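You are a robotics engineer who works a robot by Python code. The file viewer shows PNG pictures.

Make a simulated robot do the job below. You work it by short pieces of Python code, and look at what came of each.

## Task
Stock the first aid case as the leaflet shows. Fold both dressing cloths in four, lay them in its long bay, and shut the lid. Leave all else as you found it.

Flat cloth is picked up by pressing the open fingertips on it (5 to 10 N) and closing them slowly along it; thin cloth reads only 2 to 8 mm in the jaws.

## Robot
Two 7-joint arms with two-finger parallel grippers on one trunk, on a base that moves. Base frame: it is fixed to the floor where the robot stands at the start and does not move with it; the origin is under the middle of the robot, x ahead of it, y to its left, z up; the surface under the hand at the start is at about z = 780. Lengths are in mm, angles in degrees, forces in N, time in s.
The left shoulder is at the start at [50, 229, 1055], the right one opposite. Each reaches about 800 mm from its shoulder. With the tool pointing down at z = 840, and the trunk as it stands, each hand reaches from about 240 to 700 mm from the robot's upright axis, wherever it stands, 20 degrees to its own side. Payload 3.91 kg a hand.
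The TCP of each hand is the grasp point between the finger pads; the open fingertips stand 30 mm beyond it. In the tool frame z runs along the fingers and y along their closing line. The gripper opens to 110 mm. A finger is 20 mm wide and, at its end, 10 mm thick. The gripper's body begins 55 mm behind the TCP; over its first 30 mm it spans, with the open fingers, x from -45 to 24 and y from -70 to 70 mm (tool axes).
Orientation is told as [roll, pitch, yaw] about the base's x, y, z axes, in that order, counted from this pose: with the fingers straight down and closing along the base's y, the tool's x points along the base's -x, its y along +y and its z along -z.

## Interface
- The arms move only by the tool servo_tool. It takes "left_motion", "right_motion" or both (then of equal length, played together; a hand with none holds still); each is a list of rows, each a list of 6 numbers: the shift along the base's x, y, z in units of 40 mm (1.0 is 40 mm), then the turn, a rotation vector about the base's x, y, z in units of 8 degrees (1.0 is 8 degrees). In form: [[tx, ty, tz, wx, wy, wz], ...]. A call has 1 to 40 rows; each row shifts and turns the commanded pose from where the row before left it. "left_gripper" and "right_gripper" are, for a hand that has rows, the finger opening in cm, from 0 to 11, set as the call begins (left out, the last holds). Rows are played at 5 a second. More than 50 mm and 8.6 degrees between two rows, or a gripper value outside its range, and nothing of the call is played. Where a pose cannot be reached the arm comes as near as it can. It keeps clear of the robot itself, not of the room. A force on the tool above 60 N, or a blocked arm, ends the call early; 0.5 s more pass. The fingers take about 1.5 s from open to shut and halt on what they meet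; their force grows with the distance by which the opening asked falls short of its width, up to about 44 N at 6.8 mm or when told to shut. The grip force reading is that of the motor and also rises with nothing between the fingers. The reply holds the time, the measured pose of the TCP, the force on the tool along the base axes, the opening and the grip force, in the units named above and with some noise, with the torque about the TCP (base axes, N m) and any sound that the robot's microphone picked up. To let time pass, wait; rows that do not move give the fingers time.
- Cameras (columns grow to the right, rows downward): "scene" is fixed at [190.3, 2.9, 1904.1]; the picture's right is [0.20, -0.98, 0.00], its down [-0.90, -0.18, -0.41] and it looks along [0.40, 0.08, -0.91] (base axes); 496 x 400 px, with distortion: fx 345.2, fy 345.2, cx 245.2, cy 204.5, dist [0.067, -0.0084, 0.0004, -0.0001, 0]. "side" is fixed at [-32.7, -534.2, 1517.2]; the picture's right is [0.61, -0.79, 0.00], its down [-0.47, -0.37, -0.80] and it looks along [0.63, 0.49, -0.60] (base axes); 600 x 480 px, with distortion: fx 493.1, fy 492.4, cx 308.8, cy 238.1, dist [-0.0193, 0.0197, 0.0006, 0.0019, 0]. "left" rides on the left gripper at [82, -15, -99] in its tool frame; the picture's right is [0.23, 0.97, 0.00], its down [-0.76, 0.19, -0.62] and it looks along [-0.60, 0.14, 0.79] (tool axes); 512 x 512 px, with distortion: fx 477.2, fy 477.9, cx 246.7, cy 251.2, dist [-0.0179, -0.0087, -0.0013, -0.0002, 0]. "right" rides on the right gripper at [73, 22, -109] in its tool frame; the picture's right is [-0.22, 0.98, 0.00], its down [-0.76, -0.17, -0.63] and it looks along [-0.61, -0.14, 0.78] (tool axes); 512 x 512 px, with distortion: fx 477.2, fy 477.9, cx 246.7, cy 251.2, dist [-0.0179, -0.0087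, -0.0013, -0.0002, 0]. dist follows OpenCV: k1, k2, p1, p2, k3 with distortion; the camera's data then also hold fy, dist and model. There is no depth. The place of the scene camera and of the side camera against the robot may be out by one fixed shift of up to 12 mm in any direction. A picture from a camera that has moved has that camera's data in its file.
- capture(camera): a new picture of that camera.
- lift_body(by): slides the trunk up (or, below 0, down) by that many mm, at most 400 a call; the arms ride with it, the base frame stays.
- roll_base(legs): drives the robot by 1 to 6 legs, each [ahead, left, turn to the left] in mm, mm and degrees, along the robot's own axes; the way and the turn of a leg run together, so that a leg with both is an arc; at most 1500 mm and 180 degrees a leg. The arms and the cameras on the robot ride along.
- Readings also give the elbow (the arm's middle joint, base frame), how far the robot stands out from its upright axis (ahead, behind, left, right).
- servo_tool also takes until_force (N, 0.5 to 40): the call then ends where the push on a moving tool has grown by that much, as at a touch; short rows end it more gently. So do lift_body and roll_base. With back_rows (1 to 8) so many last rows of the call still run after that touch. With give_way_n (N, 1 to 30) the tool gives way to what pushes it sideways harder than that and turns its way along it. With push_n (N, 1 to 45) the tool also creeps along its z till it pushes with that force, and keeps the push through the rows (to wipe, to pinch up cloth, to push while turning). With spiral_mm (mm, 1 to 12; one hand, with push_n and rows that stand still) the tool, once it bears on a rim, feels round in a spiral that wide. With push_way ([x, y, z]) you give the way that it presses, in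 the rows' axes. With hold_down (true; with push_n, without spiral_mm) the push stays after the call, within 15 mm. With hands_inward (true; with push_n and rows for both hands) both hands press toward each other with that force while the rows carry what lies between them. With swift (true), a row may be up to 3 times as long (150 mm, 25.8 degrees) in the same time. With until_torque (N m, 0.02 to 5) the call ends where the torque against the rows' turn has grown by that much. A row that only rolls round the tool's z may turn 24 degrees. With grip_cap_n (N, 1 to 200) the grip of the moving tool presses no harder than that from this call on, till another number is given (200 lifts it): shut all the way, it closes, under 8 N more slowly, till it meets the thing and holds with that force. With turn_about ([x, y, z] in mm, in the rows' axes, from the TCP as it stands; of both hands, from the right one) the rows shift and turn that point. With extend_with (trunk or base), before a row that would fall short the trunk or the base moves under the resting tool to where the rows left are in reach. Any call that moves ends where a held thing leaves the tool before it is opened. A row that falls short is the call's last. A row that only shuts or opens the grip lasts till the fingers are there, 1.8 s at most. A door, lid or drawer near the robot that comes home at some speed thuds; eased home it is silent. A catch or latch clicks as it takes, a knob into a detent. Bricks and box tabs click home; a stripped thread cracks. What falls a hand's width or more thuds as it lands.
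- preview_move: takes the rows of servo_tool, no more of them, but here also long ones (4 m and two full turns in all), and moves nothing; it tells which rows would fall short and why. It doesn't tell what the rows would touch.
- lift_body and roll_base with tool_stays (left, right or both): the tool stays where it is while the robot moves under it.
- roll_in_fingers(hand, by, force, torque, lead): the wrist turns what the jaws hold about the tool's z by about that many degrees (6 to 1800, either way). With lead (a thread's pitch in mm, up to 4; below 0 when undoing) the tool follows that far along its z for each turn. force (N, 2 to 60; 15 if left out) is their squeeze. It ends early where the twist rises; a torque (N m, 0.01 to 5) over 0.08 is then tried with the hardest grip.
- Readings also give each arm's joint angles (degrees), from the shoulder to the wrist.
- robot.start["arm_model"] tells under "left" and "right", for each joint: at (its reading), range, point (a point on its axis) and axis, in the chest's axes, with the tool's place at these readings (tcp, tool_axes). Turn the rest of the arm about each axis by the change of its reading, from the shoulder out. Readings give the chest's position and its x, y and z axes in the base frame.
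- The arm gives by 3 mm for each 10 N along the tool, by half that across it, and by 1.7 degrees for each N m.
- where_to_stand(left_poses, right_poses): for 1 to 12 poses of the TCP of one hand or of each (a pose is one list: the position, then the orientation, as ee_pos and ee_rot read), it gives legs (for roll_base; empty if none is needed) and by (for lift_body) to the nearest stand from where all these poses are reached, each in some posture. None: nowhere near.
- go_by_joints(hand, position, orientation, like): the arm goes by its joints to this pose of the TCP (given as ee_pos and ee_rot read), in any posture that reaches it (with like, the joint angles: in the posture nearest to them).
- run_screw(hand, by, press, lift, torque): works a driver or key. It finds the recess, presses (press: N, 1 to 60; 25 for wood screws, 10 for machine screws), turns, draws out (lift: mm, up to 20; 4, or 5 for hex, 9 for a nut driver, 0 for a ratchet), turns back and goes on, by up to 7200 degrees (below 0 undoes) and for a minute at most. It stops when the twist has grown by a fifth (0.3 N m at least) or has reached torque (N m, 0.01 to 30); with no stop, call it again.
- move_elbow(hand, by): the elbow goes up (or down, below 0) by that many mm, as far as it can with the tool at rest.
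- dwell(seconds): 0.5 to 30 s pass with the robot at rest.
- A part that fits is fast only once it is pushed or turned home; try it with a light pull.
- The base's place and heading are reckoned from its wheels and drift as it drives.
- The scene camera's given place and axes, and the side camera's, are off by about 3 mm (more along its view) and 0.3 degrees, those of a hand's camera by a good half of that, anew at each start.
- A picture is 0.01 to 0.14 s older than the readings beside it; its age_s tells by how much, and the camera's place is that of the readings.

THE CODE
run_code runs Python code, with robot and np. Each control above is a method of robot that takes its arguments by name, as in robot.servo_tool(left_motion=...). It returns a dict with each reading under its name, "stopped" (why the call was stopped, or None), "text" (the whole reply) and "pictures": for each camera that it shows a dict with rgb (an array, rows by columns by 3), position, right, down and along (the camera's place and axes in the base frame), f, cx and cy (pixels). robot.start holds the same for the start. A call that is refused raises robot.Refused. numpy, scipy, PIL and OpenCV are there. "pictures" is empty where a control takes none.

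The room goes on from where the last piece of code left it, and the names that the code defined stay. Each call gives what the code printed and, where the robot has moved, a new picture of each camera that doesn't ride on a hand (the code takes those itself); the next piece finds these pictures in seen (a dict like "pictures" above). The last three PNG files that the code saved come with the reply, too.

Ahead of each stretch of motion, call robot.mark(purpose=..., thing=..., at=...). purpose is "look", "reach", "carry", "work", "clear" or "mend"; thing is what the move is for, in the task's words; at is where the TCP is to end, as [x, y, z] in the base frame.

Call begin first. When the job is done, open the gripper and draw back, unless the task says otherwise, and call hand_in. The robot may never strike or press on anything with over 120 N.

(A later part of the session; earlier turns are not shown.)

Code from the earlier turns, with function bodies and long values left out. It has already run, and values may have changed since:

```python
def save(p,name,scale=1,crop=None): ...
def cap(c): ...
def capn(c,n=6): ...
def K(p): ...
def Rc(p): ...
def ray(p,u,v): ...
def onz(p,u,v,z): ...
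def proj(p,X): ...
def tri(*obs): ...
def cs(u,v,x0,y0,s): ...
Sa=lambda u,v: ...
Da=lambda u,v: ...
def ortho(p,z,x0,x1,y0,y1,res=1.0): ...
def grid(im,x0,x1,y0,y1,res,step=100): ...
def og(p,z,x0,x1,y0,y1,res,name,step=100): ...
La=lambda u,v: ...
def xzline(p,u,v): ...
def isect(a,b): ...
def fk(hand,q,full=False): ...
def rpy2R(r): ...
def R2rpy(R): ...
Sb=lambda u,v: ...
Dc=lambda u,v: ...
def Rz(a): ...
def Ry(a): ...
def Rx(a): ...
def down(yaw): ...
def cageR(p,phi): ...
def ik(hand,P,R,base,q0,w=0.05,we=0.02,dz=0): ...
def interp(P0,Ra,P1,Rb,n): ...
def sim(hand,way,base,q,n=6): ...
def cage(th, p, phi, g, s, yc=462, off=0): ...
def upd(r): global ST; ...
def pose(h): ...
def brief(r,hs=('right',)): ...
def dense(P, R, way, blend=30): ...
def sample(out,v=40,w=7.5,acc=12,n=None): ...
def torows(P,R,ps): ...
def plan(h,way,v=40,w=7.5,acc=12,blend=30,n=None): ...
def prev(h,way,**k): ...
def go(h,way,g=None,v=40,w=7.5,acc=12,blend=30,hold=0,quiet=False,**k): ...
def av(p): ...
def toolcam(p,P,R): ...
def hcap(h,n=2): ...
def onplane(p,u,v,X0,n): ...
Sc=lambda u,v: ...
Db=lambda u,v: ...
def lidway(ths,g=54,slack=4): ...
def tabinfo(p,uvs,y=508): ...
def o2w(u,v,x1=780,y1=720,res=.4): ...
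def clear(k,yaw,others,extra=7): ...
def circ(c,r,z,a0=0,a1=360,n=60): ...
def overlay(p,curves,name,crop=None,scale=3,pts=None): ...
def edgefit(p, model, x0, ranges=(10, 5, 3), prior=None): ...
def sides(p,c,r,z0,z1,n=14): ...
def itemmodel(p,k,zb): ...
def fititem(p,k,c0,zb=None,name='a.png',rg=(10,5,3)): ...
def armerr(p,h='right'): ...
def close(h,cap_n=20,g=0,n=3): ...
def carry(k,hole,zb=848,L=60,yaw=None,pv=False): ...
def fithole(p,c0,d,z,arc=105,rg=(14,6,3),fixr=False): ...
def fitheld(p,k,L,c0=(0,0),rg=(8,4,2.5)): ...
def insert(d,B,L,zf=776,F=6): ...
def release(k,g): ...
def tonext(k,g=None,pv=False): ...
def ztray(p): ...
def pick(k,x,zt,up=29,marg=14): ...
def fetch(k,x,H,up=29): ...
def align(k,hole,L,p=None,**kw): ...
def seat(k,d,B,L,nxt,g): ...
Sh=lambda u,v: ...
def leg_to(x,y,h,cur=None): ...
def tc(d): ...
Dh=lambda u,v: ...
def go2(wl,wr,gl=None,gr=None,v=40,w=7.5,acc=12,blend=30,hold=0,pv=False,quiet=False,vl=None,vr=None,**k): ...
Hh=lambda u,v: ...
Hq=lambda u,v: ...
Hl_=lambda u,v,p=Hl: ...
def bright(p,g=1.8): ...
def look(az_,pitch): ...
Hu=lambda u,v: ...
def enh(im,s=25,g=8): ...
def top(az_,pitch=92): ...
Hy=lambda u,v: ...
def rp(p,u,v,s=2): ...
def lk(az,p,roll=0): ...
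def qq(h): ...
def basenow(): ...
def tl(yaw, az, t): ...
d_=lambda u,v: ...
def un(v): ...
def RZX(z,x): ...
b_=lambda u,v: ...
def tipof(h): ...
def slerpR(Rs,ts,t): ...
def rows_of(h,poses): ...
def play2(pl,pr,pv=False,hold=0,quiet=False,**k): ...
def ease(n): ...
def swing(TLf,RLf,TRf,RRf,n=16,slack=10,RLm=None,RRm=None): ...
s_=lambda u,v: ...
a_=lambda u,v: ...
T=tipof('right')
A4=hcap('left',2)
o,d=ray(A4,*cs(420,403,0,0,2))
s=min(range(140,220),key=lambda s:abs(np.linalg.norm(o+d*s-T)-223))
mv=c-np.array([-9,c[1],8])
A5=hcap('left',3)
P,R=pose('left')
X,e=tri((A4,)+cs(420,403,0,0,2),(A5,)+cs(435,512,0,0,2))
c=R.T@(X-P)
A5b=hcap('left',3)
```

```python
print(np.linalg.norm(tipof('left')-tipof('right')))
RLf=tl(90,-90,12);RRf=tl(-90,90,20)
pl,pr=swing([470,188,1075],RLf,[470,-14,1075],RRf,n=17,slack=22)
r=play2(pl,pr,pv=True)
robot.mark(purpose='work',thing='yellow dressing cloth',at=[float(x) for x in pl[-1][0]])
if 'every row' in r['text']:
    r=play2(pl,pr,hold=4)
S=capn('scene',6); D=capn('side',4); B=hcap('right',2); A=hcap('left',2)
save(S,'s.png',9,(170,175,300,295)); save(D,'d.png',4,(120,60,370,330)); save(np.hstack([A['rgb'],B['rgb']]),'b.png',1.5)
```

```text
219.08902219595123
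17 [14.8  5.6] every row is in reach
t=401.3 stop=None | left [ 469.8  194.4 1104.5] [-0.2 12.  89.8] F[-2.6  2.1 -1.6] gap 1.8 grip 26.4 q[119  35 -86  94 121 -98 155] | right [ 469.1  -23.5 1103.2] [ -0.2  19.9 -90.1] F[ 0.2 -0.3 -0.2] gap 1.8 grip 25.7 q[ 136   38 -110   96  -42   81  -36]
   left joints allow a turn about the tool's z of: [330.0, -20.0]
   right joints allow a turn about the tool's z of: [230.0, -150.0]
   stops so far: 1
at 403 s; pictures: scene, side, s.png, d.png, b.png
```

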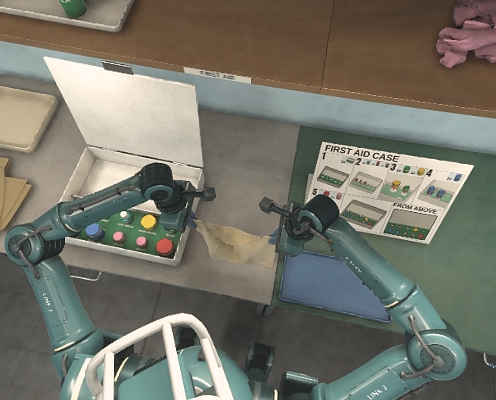

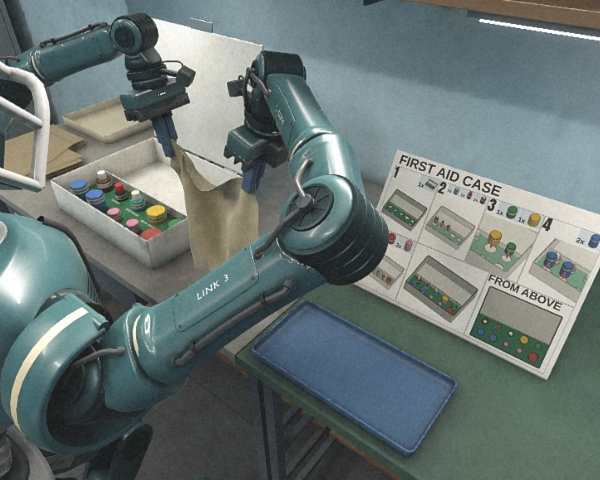

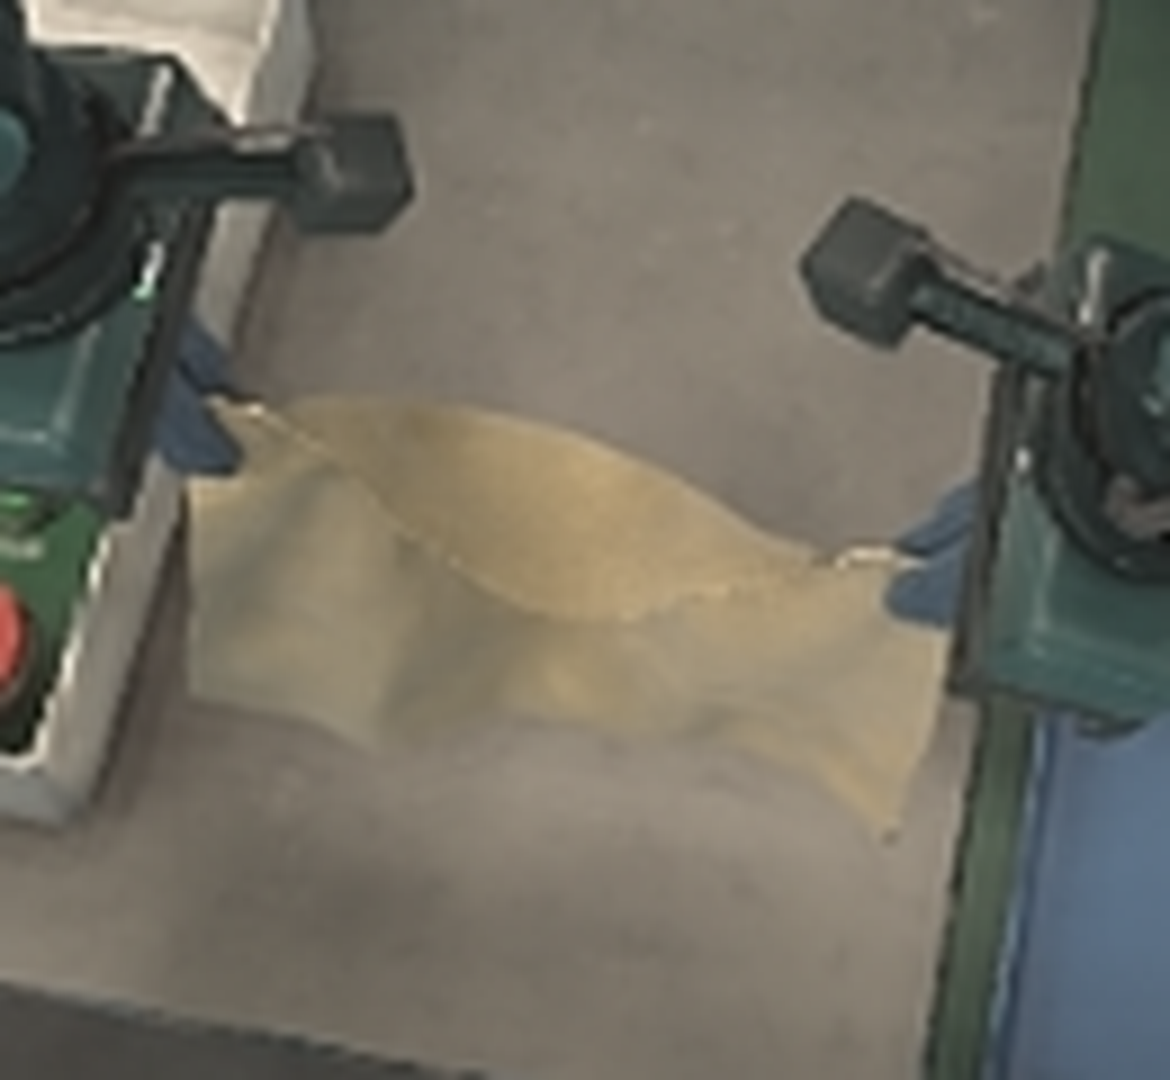

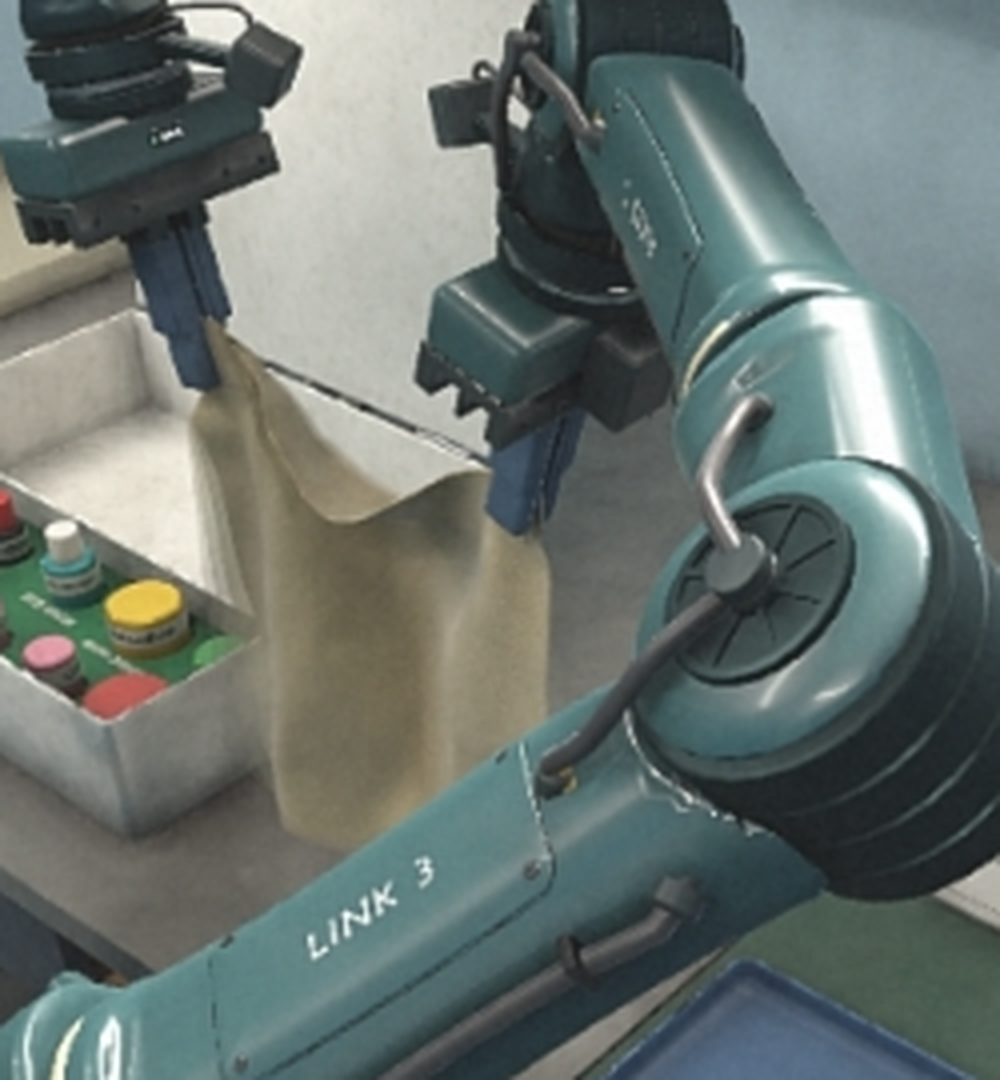

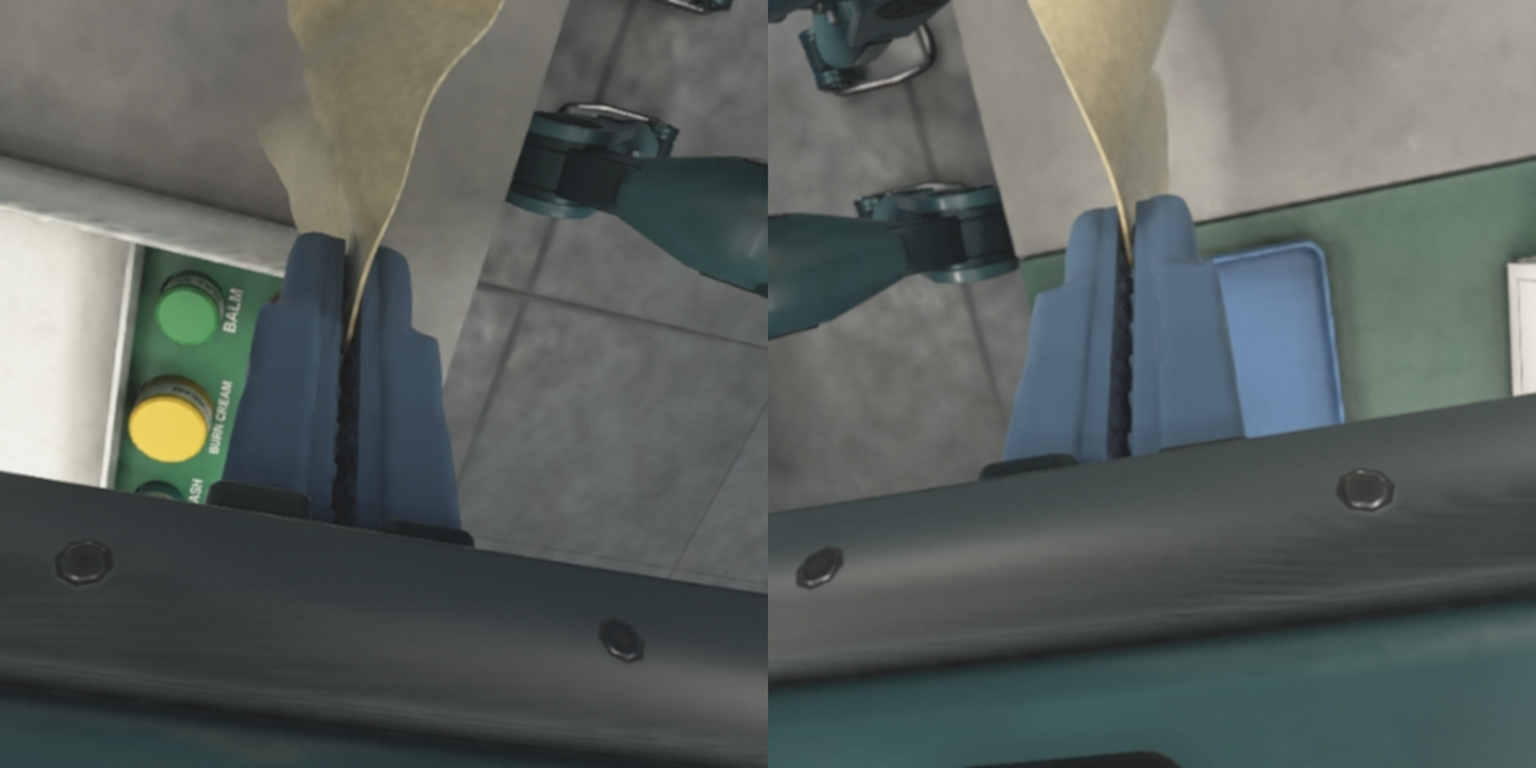

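```python
A=hcap('left',3);B=hcap('right',3)
a_=lambda u,v:(A,)+cs(u,v,0,0,1.5)
b_=lambda u,v:(B,)+cs(u-768,v,0,0,1.5)
print('case foot',onz(*a_(0,157),779),onz(*a_(290,232),779))
print('case rim',onz(*a_(0,205),868),onz(*a_(280,274),868))
print('table edge',onz(*a_(565,5),779),onz(*a_(450,370),779),onz(*b_(958,10),779),onz(*b_(1018,258),779))
print('seam',onz(*b_(1020,260),779),onz(*b_(1535,157),779))
print('tray rim',onz(*b_(1225,258),795),onz(*b_(1310,242),795))
S=capn('scene',4)
print('scene seam',onz(S,272,303,787),onz(S,299,128,787),'case',onz(S,181,265,787),onz(S,203,190,787))
```

```text
case foot [656.6 257.1 779. ] [483.2 264.  779. ]
case rim [620.7 256.4 868. ] [483.8 261.4 868. ]
table edge [359. 105. 779.] [358.8 334.5 779. ] [360.9  96.  779. ] [358.  -48.7 779. ]
seam [359.  -50.1 779. ] [670.3 -50.  779. ]
tray rim [486.1 -70.8 795. ] [536.4 -71.  795. ]
scene seam [364.9 -47.5 787. ] [1041.9  -40.6  787. ] case [425.  264.4 787. ] [705.2 261.7 787. ]
at 404 s; pictures: none, as the robot has not moved
```

```python
from scipy.interpolate import PchipInterpolator
def RL_(phi,out=6): return Ry(-phi)@tl(90,-90,out)
def RR_(phi,out=10): return Ry(-phi)@tl(-90,90,out)
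def path2(keys,n):
    # keys: (xl,xr,yl,yr,z,phi); starts from the present poses
    TL,TR=tipof('left'),tipof('right');RL0,RR0=pose('left')[1],pose('right')[1]
    K=np.array([[*TL,*TR]]+[[k[0],k[2],k[4],k[1],k[3],k[4]] for k in keys],float)
    s=np.r_[0,np.cumsum(np.linalg.norm(np.diff(K[:,:3],axis=0),axis=1)+1e-3)];s/=s[-1]
    f=PchipInterpolator(s,K);Ls=[RL0]+[RL_(k[5]) for k in keys];Rs=[RR0]+[RR_(k[5]) for k in keys]
    pl=[];pr=[]
    for t in ease(n):
        t=min(t,1.);v=f(t);Rl=slerpR(Ls,s,t);Rr=slerpR(Rs,s,t)
        pl.append((v[:3]-30*Rl[:,2],Rl));pr.append((v[3:]-30*Rr[:,2],Rr))
    return pl,pr
yl,yr=180,-35
lay=[(430,430,yl,yr,1045,0),(448,448,yl,yr,1005,0),(505,505,yl,yr,958,0),(595,595,yl,yr,888,0),(688,688,yl,yr,825,3)]
fold=[(650,650,yl,yr,872,12),(585,585,yl,yr,885,24),(520,520,yl,yr,850,31),(495,495,yl,yr,797,33)]
pl,pr=path2(lay+fold,36);r=play2(pl,pr,pv=True)
q=sim('left',pl[3::4],basenow(),qq('left'),2)
```

```text
36 [29.7  3.8] every row is in reach
[ 430.  183. 1077.] 0 [ 116.   34.  -82.  104.  119. -100.  165.] elb [ 337.  476. 1175.] wr [ 430.  205. 1266.]
[ 460.  183. 1021.] 0 [107.  34. -83. 103. 110. -97. 162.] elb [ 353.  475. 1139.] wr [ 460.  203. 1210.]
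[525. 183. 972.] 0 [101.  30. -86.  92. 103. -94. 153.] elb [ 370.  456. 1111.] wr [ 525.  203. 1161.]
[594. 183. 918.] 0 [ 95.  23. -89.  74.  97. -90. 141.] elb [ 389.  422. 1083.] wr [ 594.  203. 1107.]
[680. 183. 859.] 0.1 [ 89.   9. -91.  41.  94. -84. 122.] elb [ 407.  345. 1053.] wr [ 672.  203. 1048.]
[639. 183. 903.] 0 [ 93.  23. -90.  73.  87. -79. 140.] elb [ 390.  421. 1074.] wr [ 597.  203. 1087.]
[554. 183. 909.] 0 [ 93.  36. -90. 108.  70. -78. 163.] elb [ 361.  482. 1071.] wr [ 472.  203. 1079.]
[498. 183. 868.] 0.1 [ 77.  39. -81. 123.  51. -86. 171.] elb [ 345.  497. 1001.] wr [ 400.  203. 1029.]
[479. 183. 822.] 0.1 [ 64.  39. -78. 127.  39. -87. 171.] elb [326. 498. 948.] wr [376. 203. 981.]
at 404 s; pictures: scene, side
```

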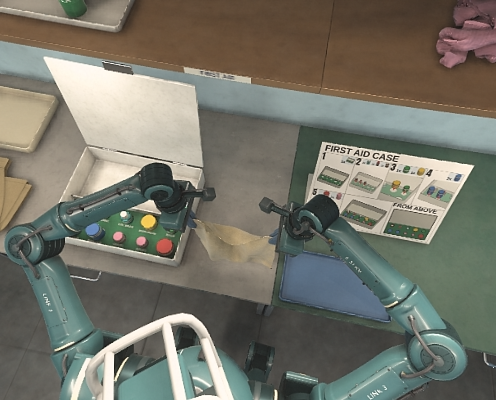

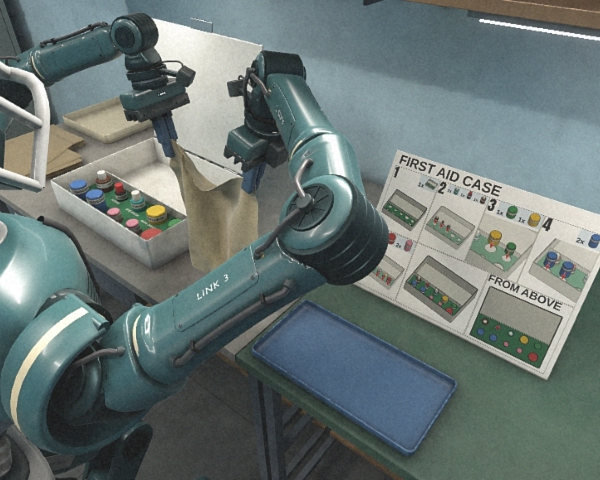

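```python
D=capn('side',2)
print(tri((S,302,221),(D,351,283)),tri((S,323,142),(D,397.5,149.5)))
robot.mark(purpose='work',thing='yellow dressing cloth',at=[688,183,855])
pl,pr=path2(lay[:1],6);r=play2(pl,pr,hold=2)
S=capn('scene',4);D=capn('side',3)
save(S,'s.png',9,(170,175,300,295)); save(D,'d.png',4,(120,100,370,370))
```

```text
(array([ 661.2, -106.9,  784.6]), [4.2, 4.2]) (array([ 807.6, -108.2, 1051.8]), [3.5, 3.5])
t=406.1 stop=None | left [ 430.   183.3 1075. ] [ 0.1  6.1 90.1] F[-2.8  1.8 -1.6] gap 1.8 grip 26.5 q[120  35 -87 104 121 -97 164] | right [ 430.3  -40.1 1074.8] [  0.1  10.1 -89.8] F[-0.2 -0.1 -0.3] gap 1.8 grip 26.4 q[ 139   40 -112  107  -47   83  -30]
   left joints allow a turn about the tool's z of: [340.0, -10.0]
   right joints allow a turn about the tool's z of: [220.0, -150.0]
   stops so far: 1
at 407 s; pictures: scene, side, s.png, d.png
```

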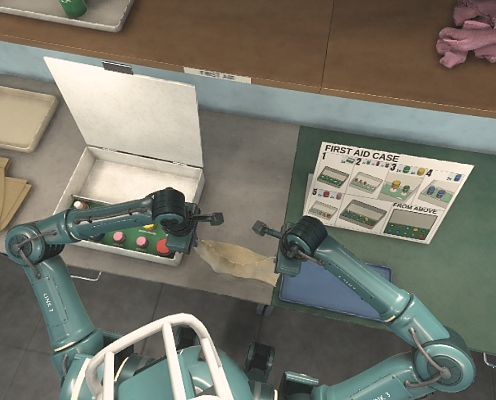

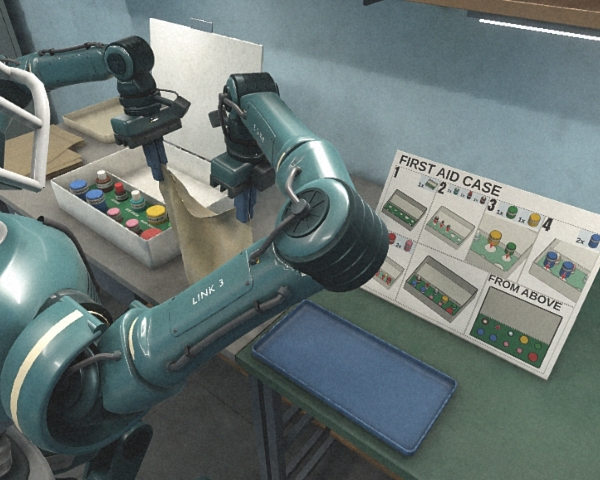

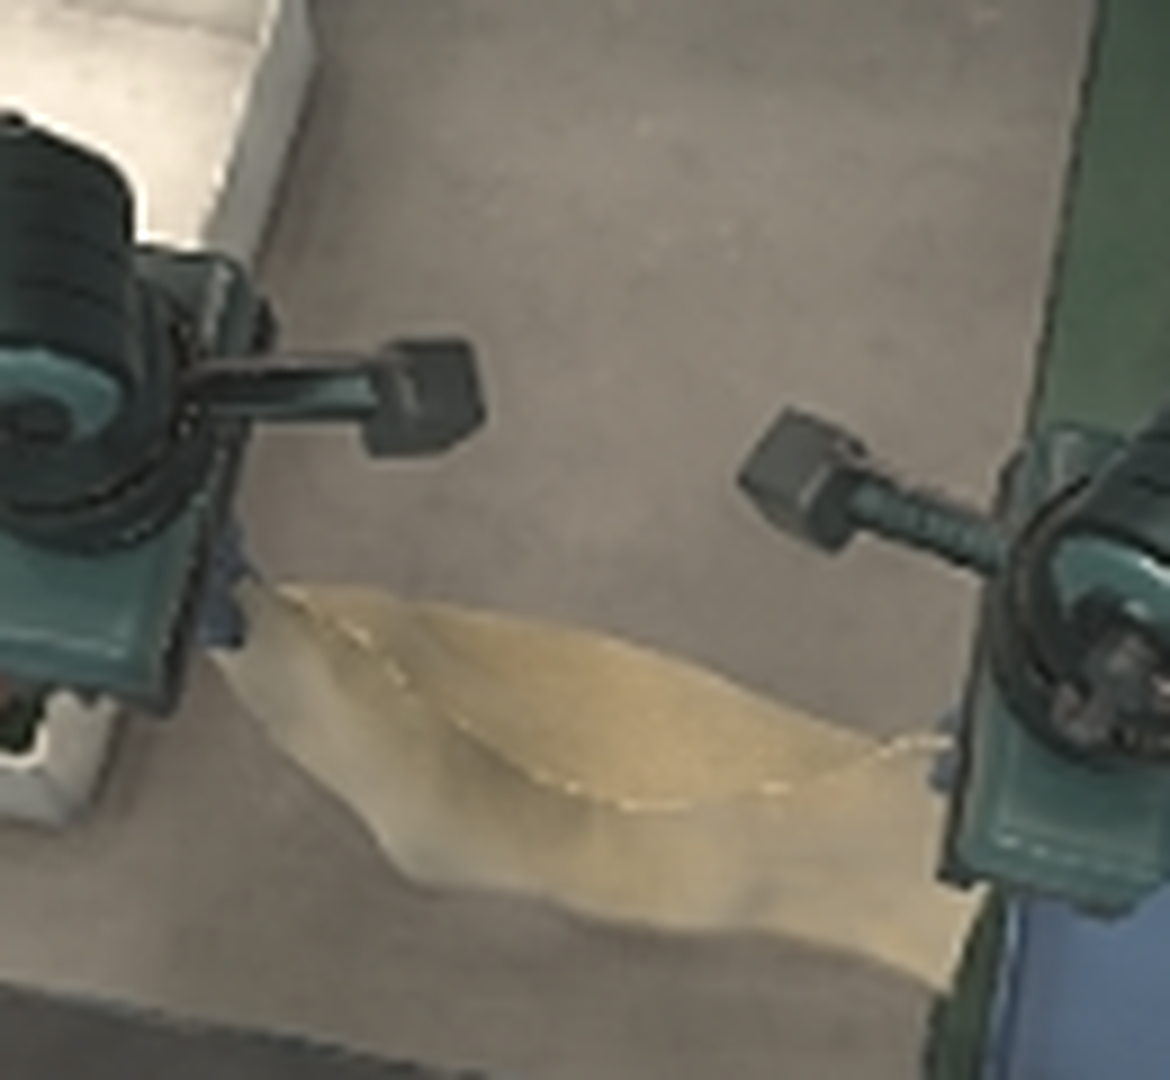

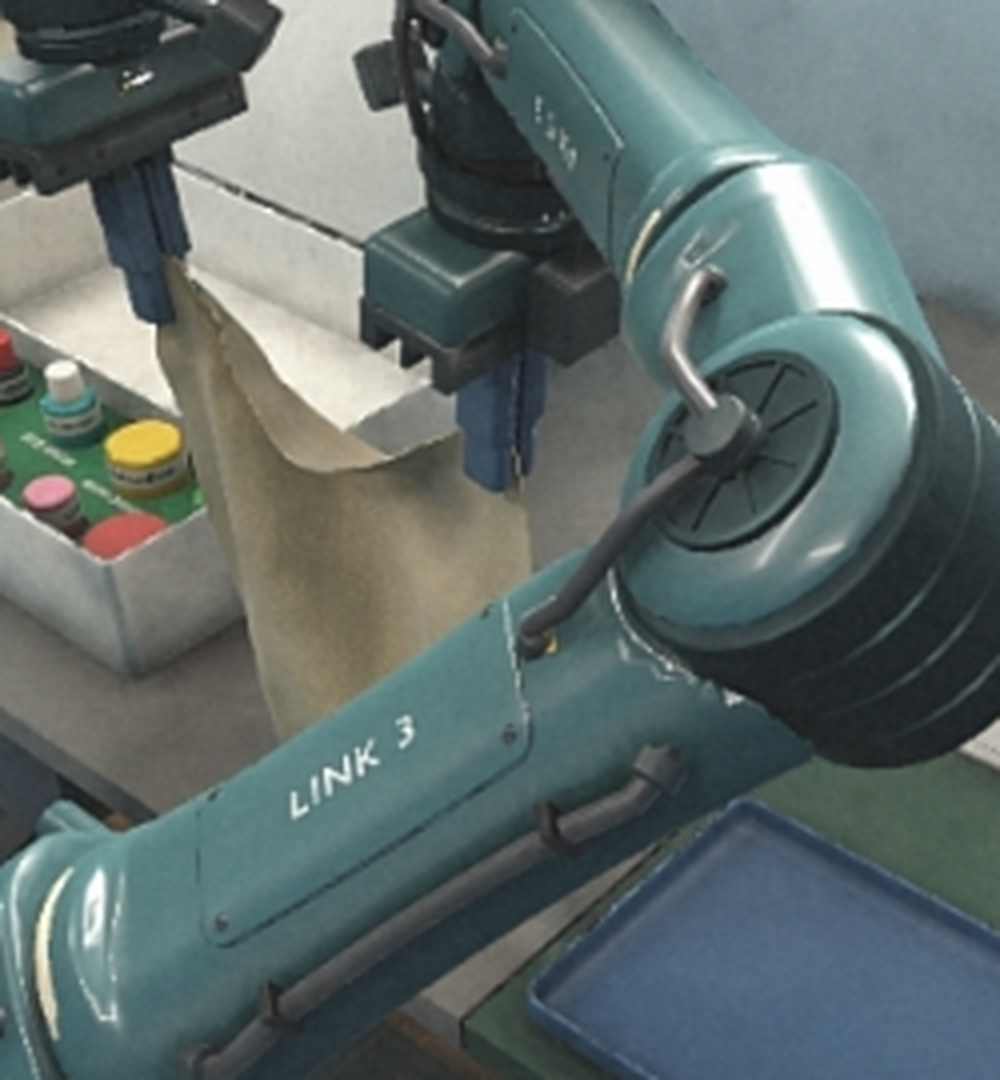

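```python
S=capn('scene',6);D=capn('side',4);A=hcap('left',3);B=hcap('right',3)
save(S,'s.png',10,(180,215,300,305)); save(D,'d.png',5,(150,170,310,370)); save(np.hstack([A['rgb'][:256],B['rgb'][:256]]),'b.png',1.6)
for z in (787,800,820): print(z,onz(S,*cs(950,990,170,175,9),z),onz(S,*cs(410,880,170,175,9),z))
```

```text
787 [422.9 -48.  787. ] [423.2 149.4 787. ]
800 [420.2 -47.4 800. ] [420.5 147.7 800. ]
820 [416.1 -46.5 820. ] [416.3 145.1 820. ]
at 407 s; pictures: s.png, d.png, b.png
```

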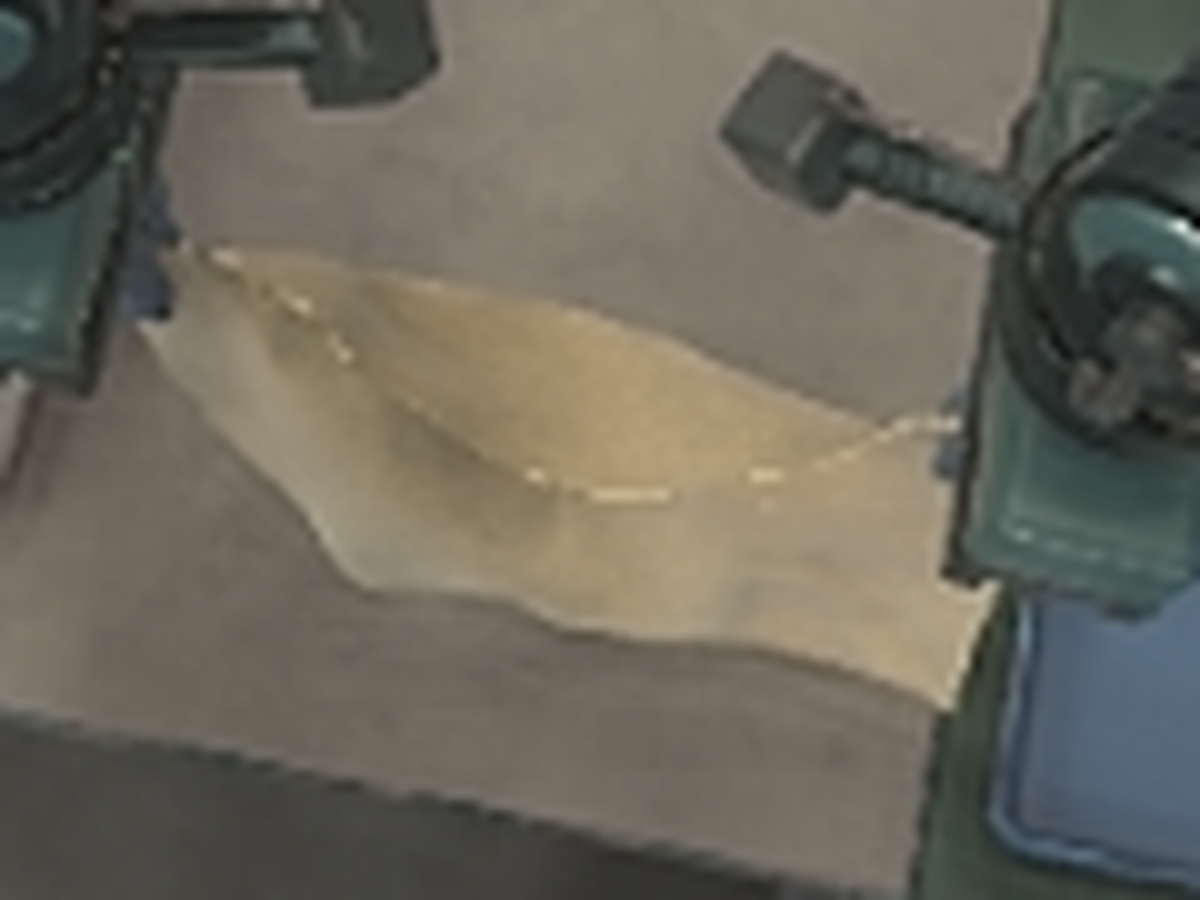

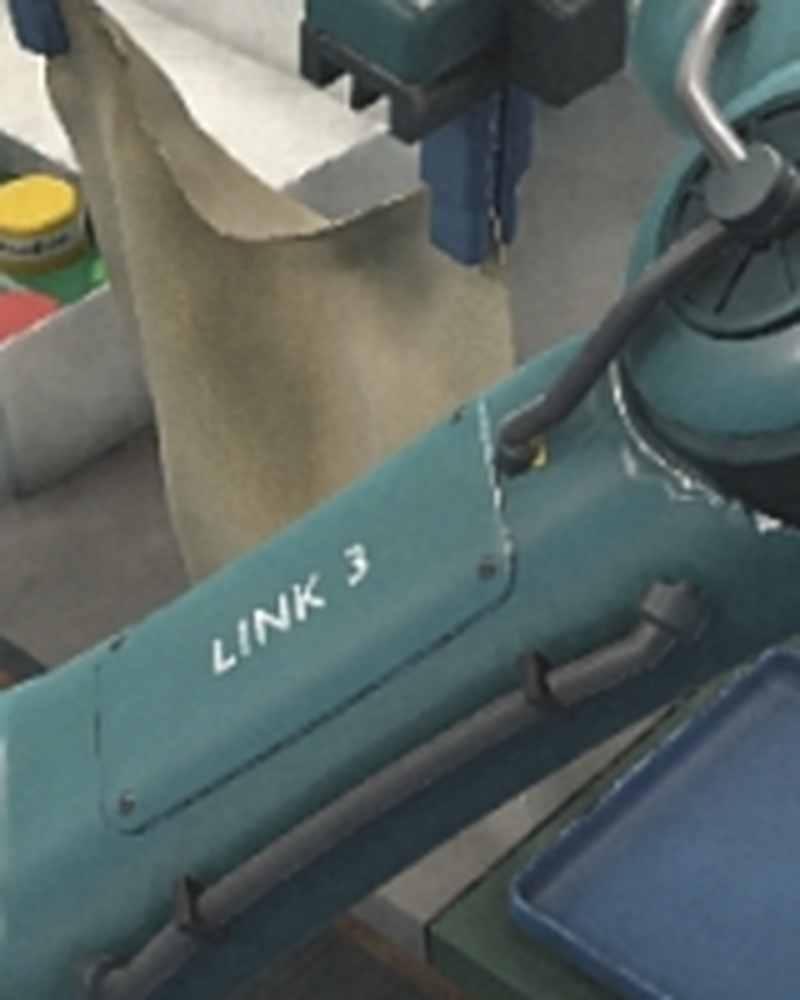

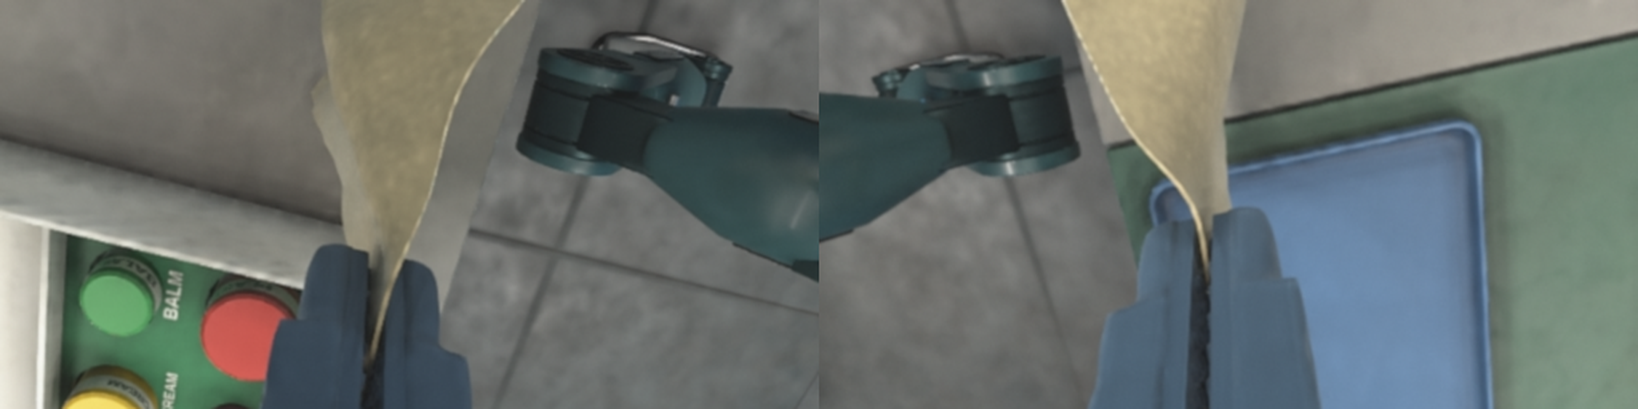

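```python
yl,yr=190,-41
pl,pr=path2([(425,425,yl,yr,1072,0)],4);r=play2(pl,pr,hold=4)
S=capn('scene',6);D=capn('side',4);A=hcap('left',3);B=hcap('right',3)
save(S,'s.png',10,(180,215,300,305)); save(D,'d.png',5,(150,150,310,350)); save(np.hstack([A['rgb'][:256],B['rgb'][:256]]),'b.png',1.6)
```

```text
t=408.8 stop=None | left [ 425.3  192.6 1102. ] [ 0.1  6.  90.1] F[-2.8  2.  -1.7] gap 1.8 grip 26.3 q[125  35 -90 102 125 -98 161] | right [ 424.9  -46.8 1101. ] [  0.1  10.2 -89.8] F[ 0.3  0.  -0.4] gap 1.8 grip 26.5 q[ 142   40 -112  105  -44   86  -32]
   left joints allow a turn about the tool's z of: [340.0, -40.0]
   right joints allow a turn about the tool's z of: [220.0, -150.0]
   stops so far: 1
at 409 s; pictures: scene, side, s.png, d.png, b.png
```

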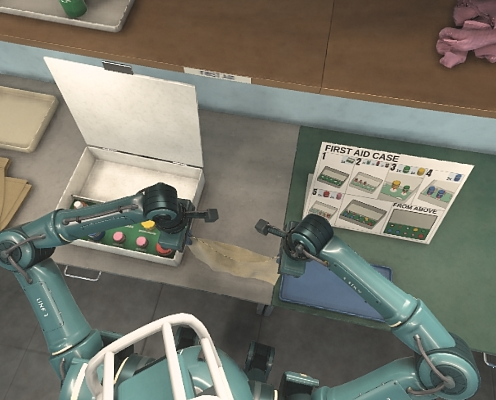

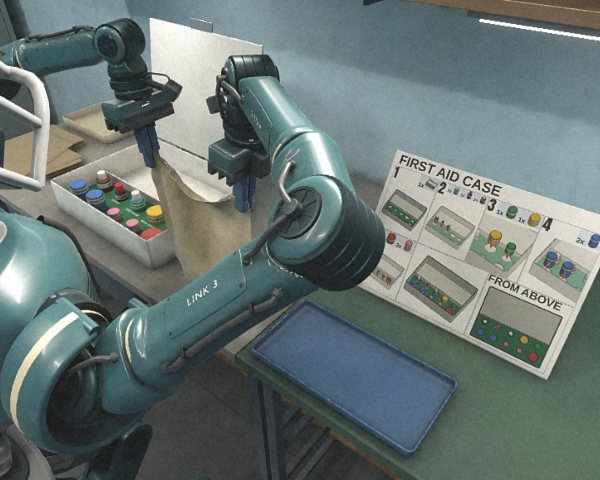

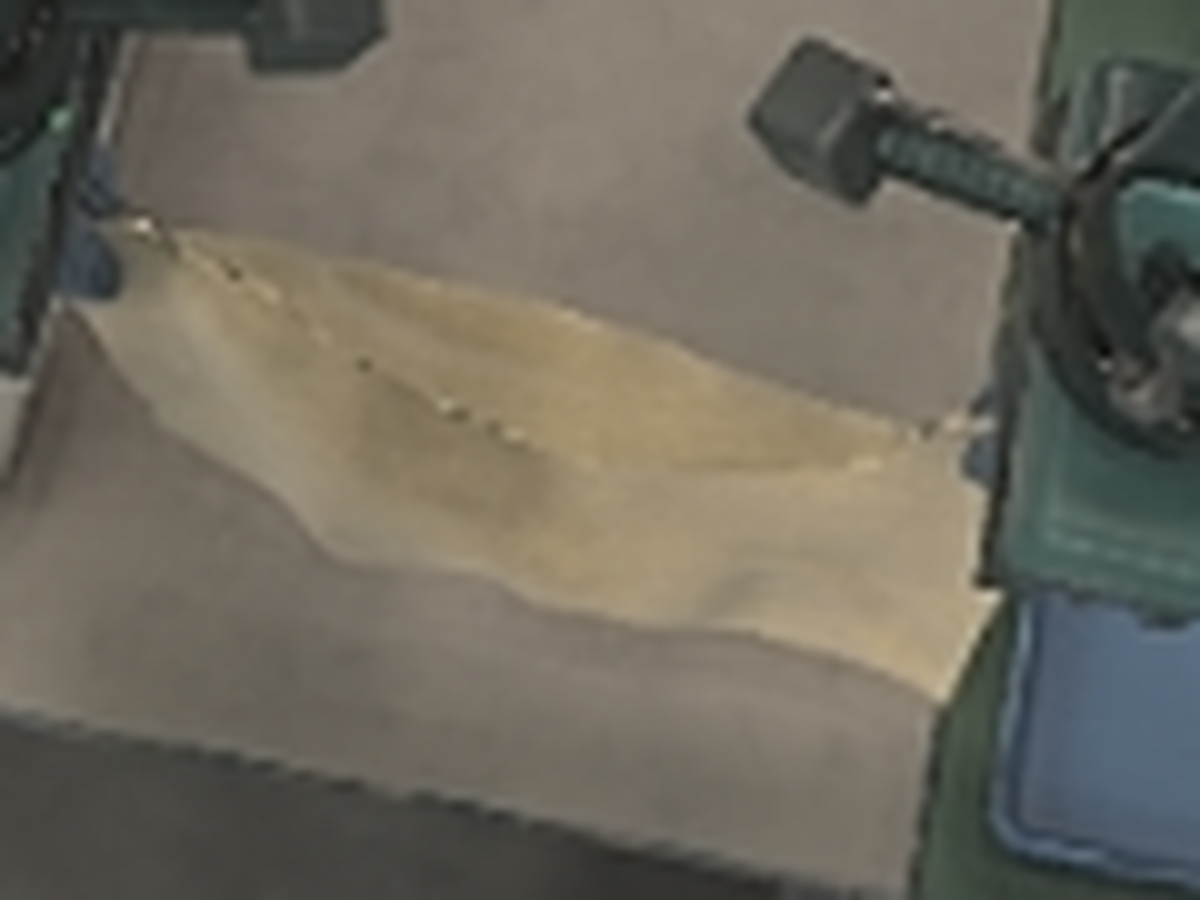

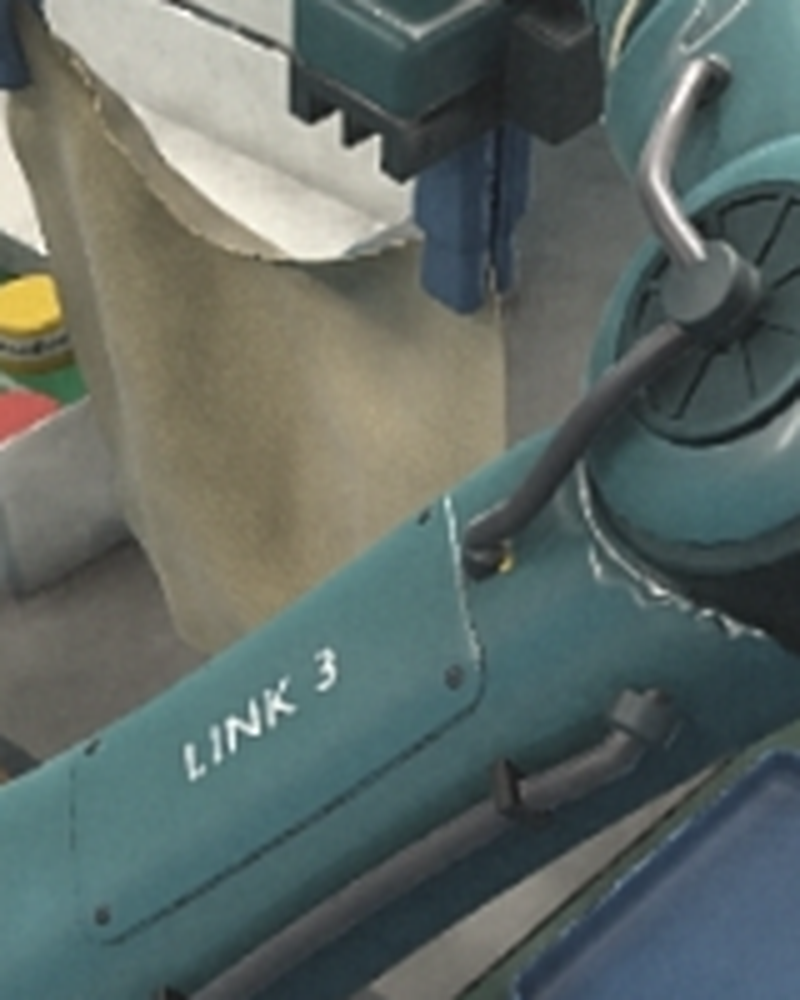

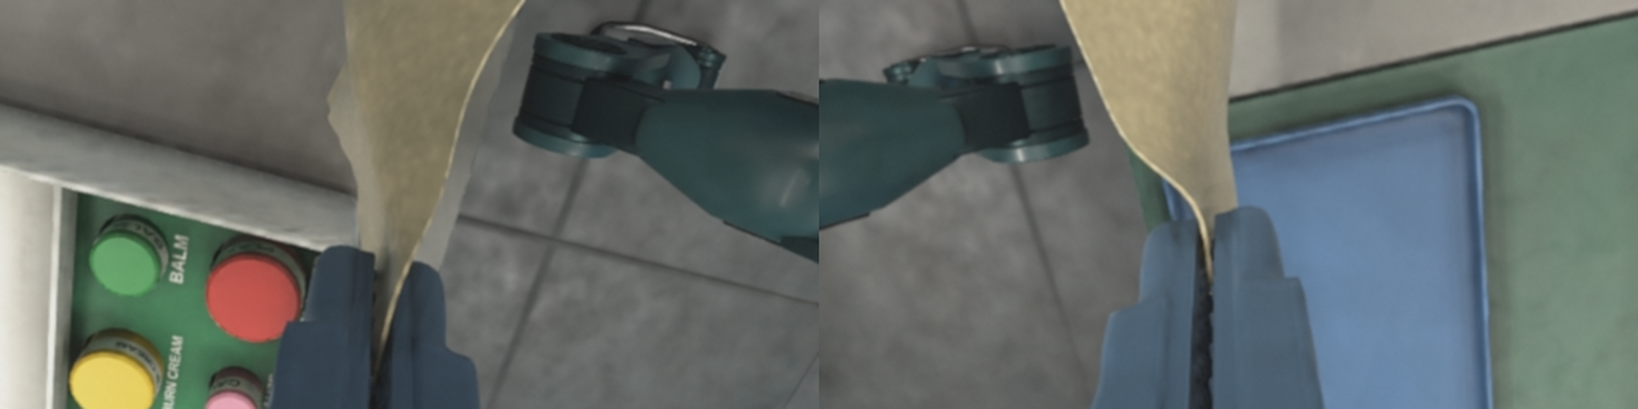

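```python
def RL_(phi,out=6): return Ry(-phi)@tl(83,-90,out)
yl,yr=197,-49
pl,pr=path2([(395,395,yl,yr,1058,0)],5);r=play2(pl,pr,pv=True)
if 'every row' in r['text']: r=play2(pl,pr,hold=4)
S=capn('scene',6);D=capn('side',4);A=hcap('left',3);B=hcap('right',3)
save(S,'s.png',10,(175,220,295,310)); save(D,'d.png',5,(130,150,290,350)); save(np.hstack([A['rgb'][:256],B['rgb'][:256]]),'b.png',1.6)
```

```text
5 [8.5 1.8] every row is in reach
t=410.9 stop=None | left [ 395.1  199.7 1087.1] [-0.9  5.9 82.8] F[-2.8  2.  -1.6] gap 1.8 grip 26.1 q[125  39 -88 110 126 -96 159] | right [ 395.3  -53.5 1088.3] [ -0.3   9.6 -90.4] F[ 0.2 -0.1  0. ] gap 1.8 grip 25.9 q[ 144   44 -111  112  -44   85  -27]
   left joints allow a turn about the tool's z of: [340.0, -50.0]
   right joints allow a turn about the tool's z of: [220.0, -160.0]
   stops so far: 1
at 412 s; pictures: scene, side, s.png, d.png, b.png
```

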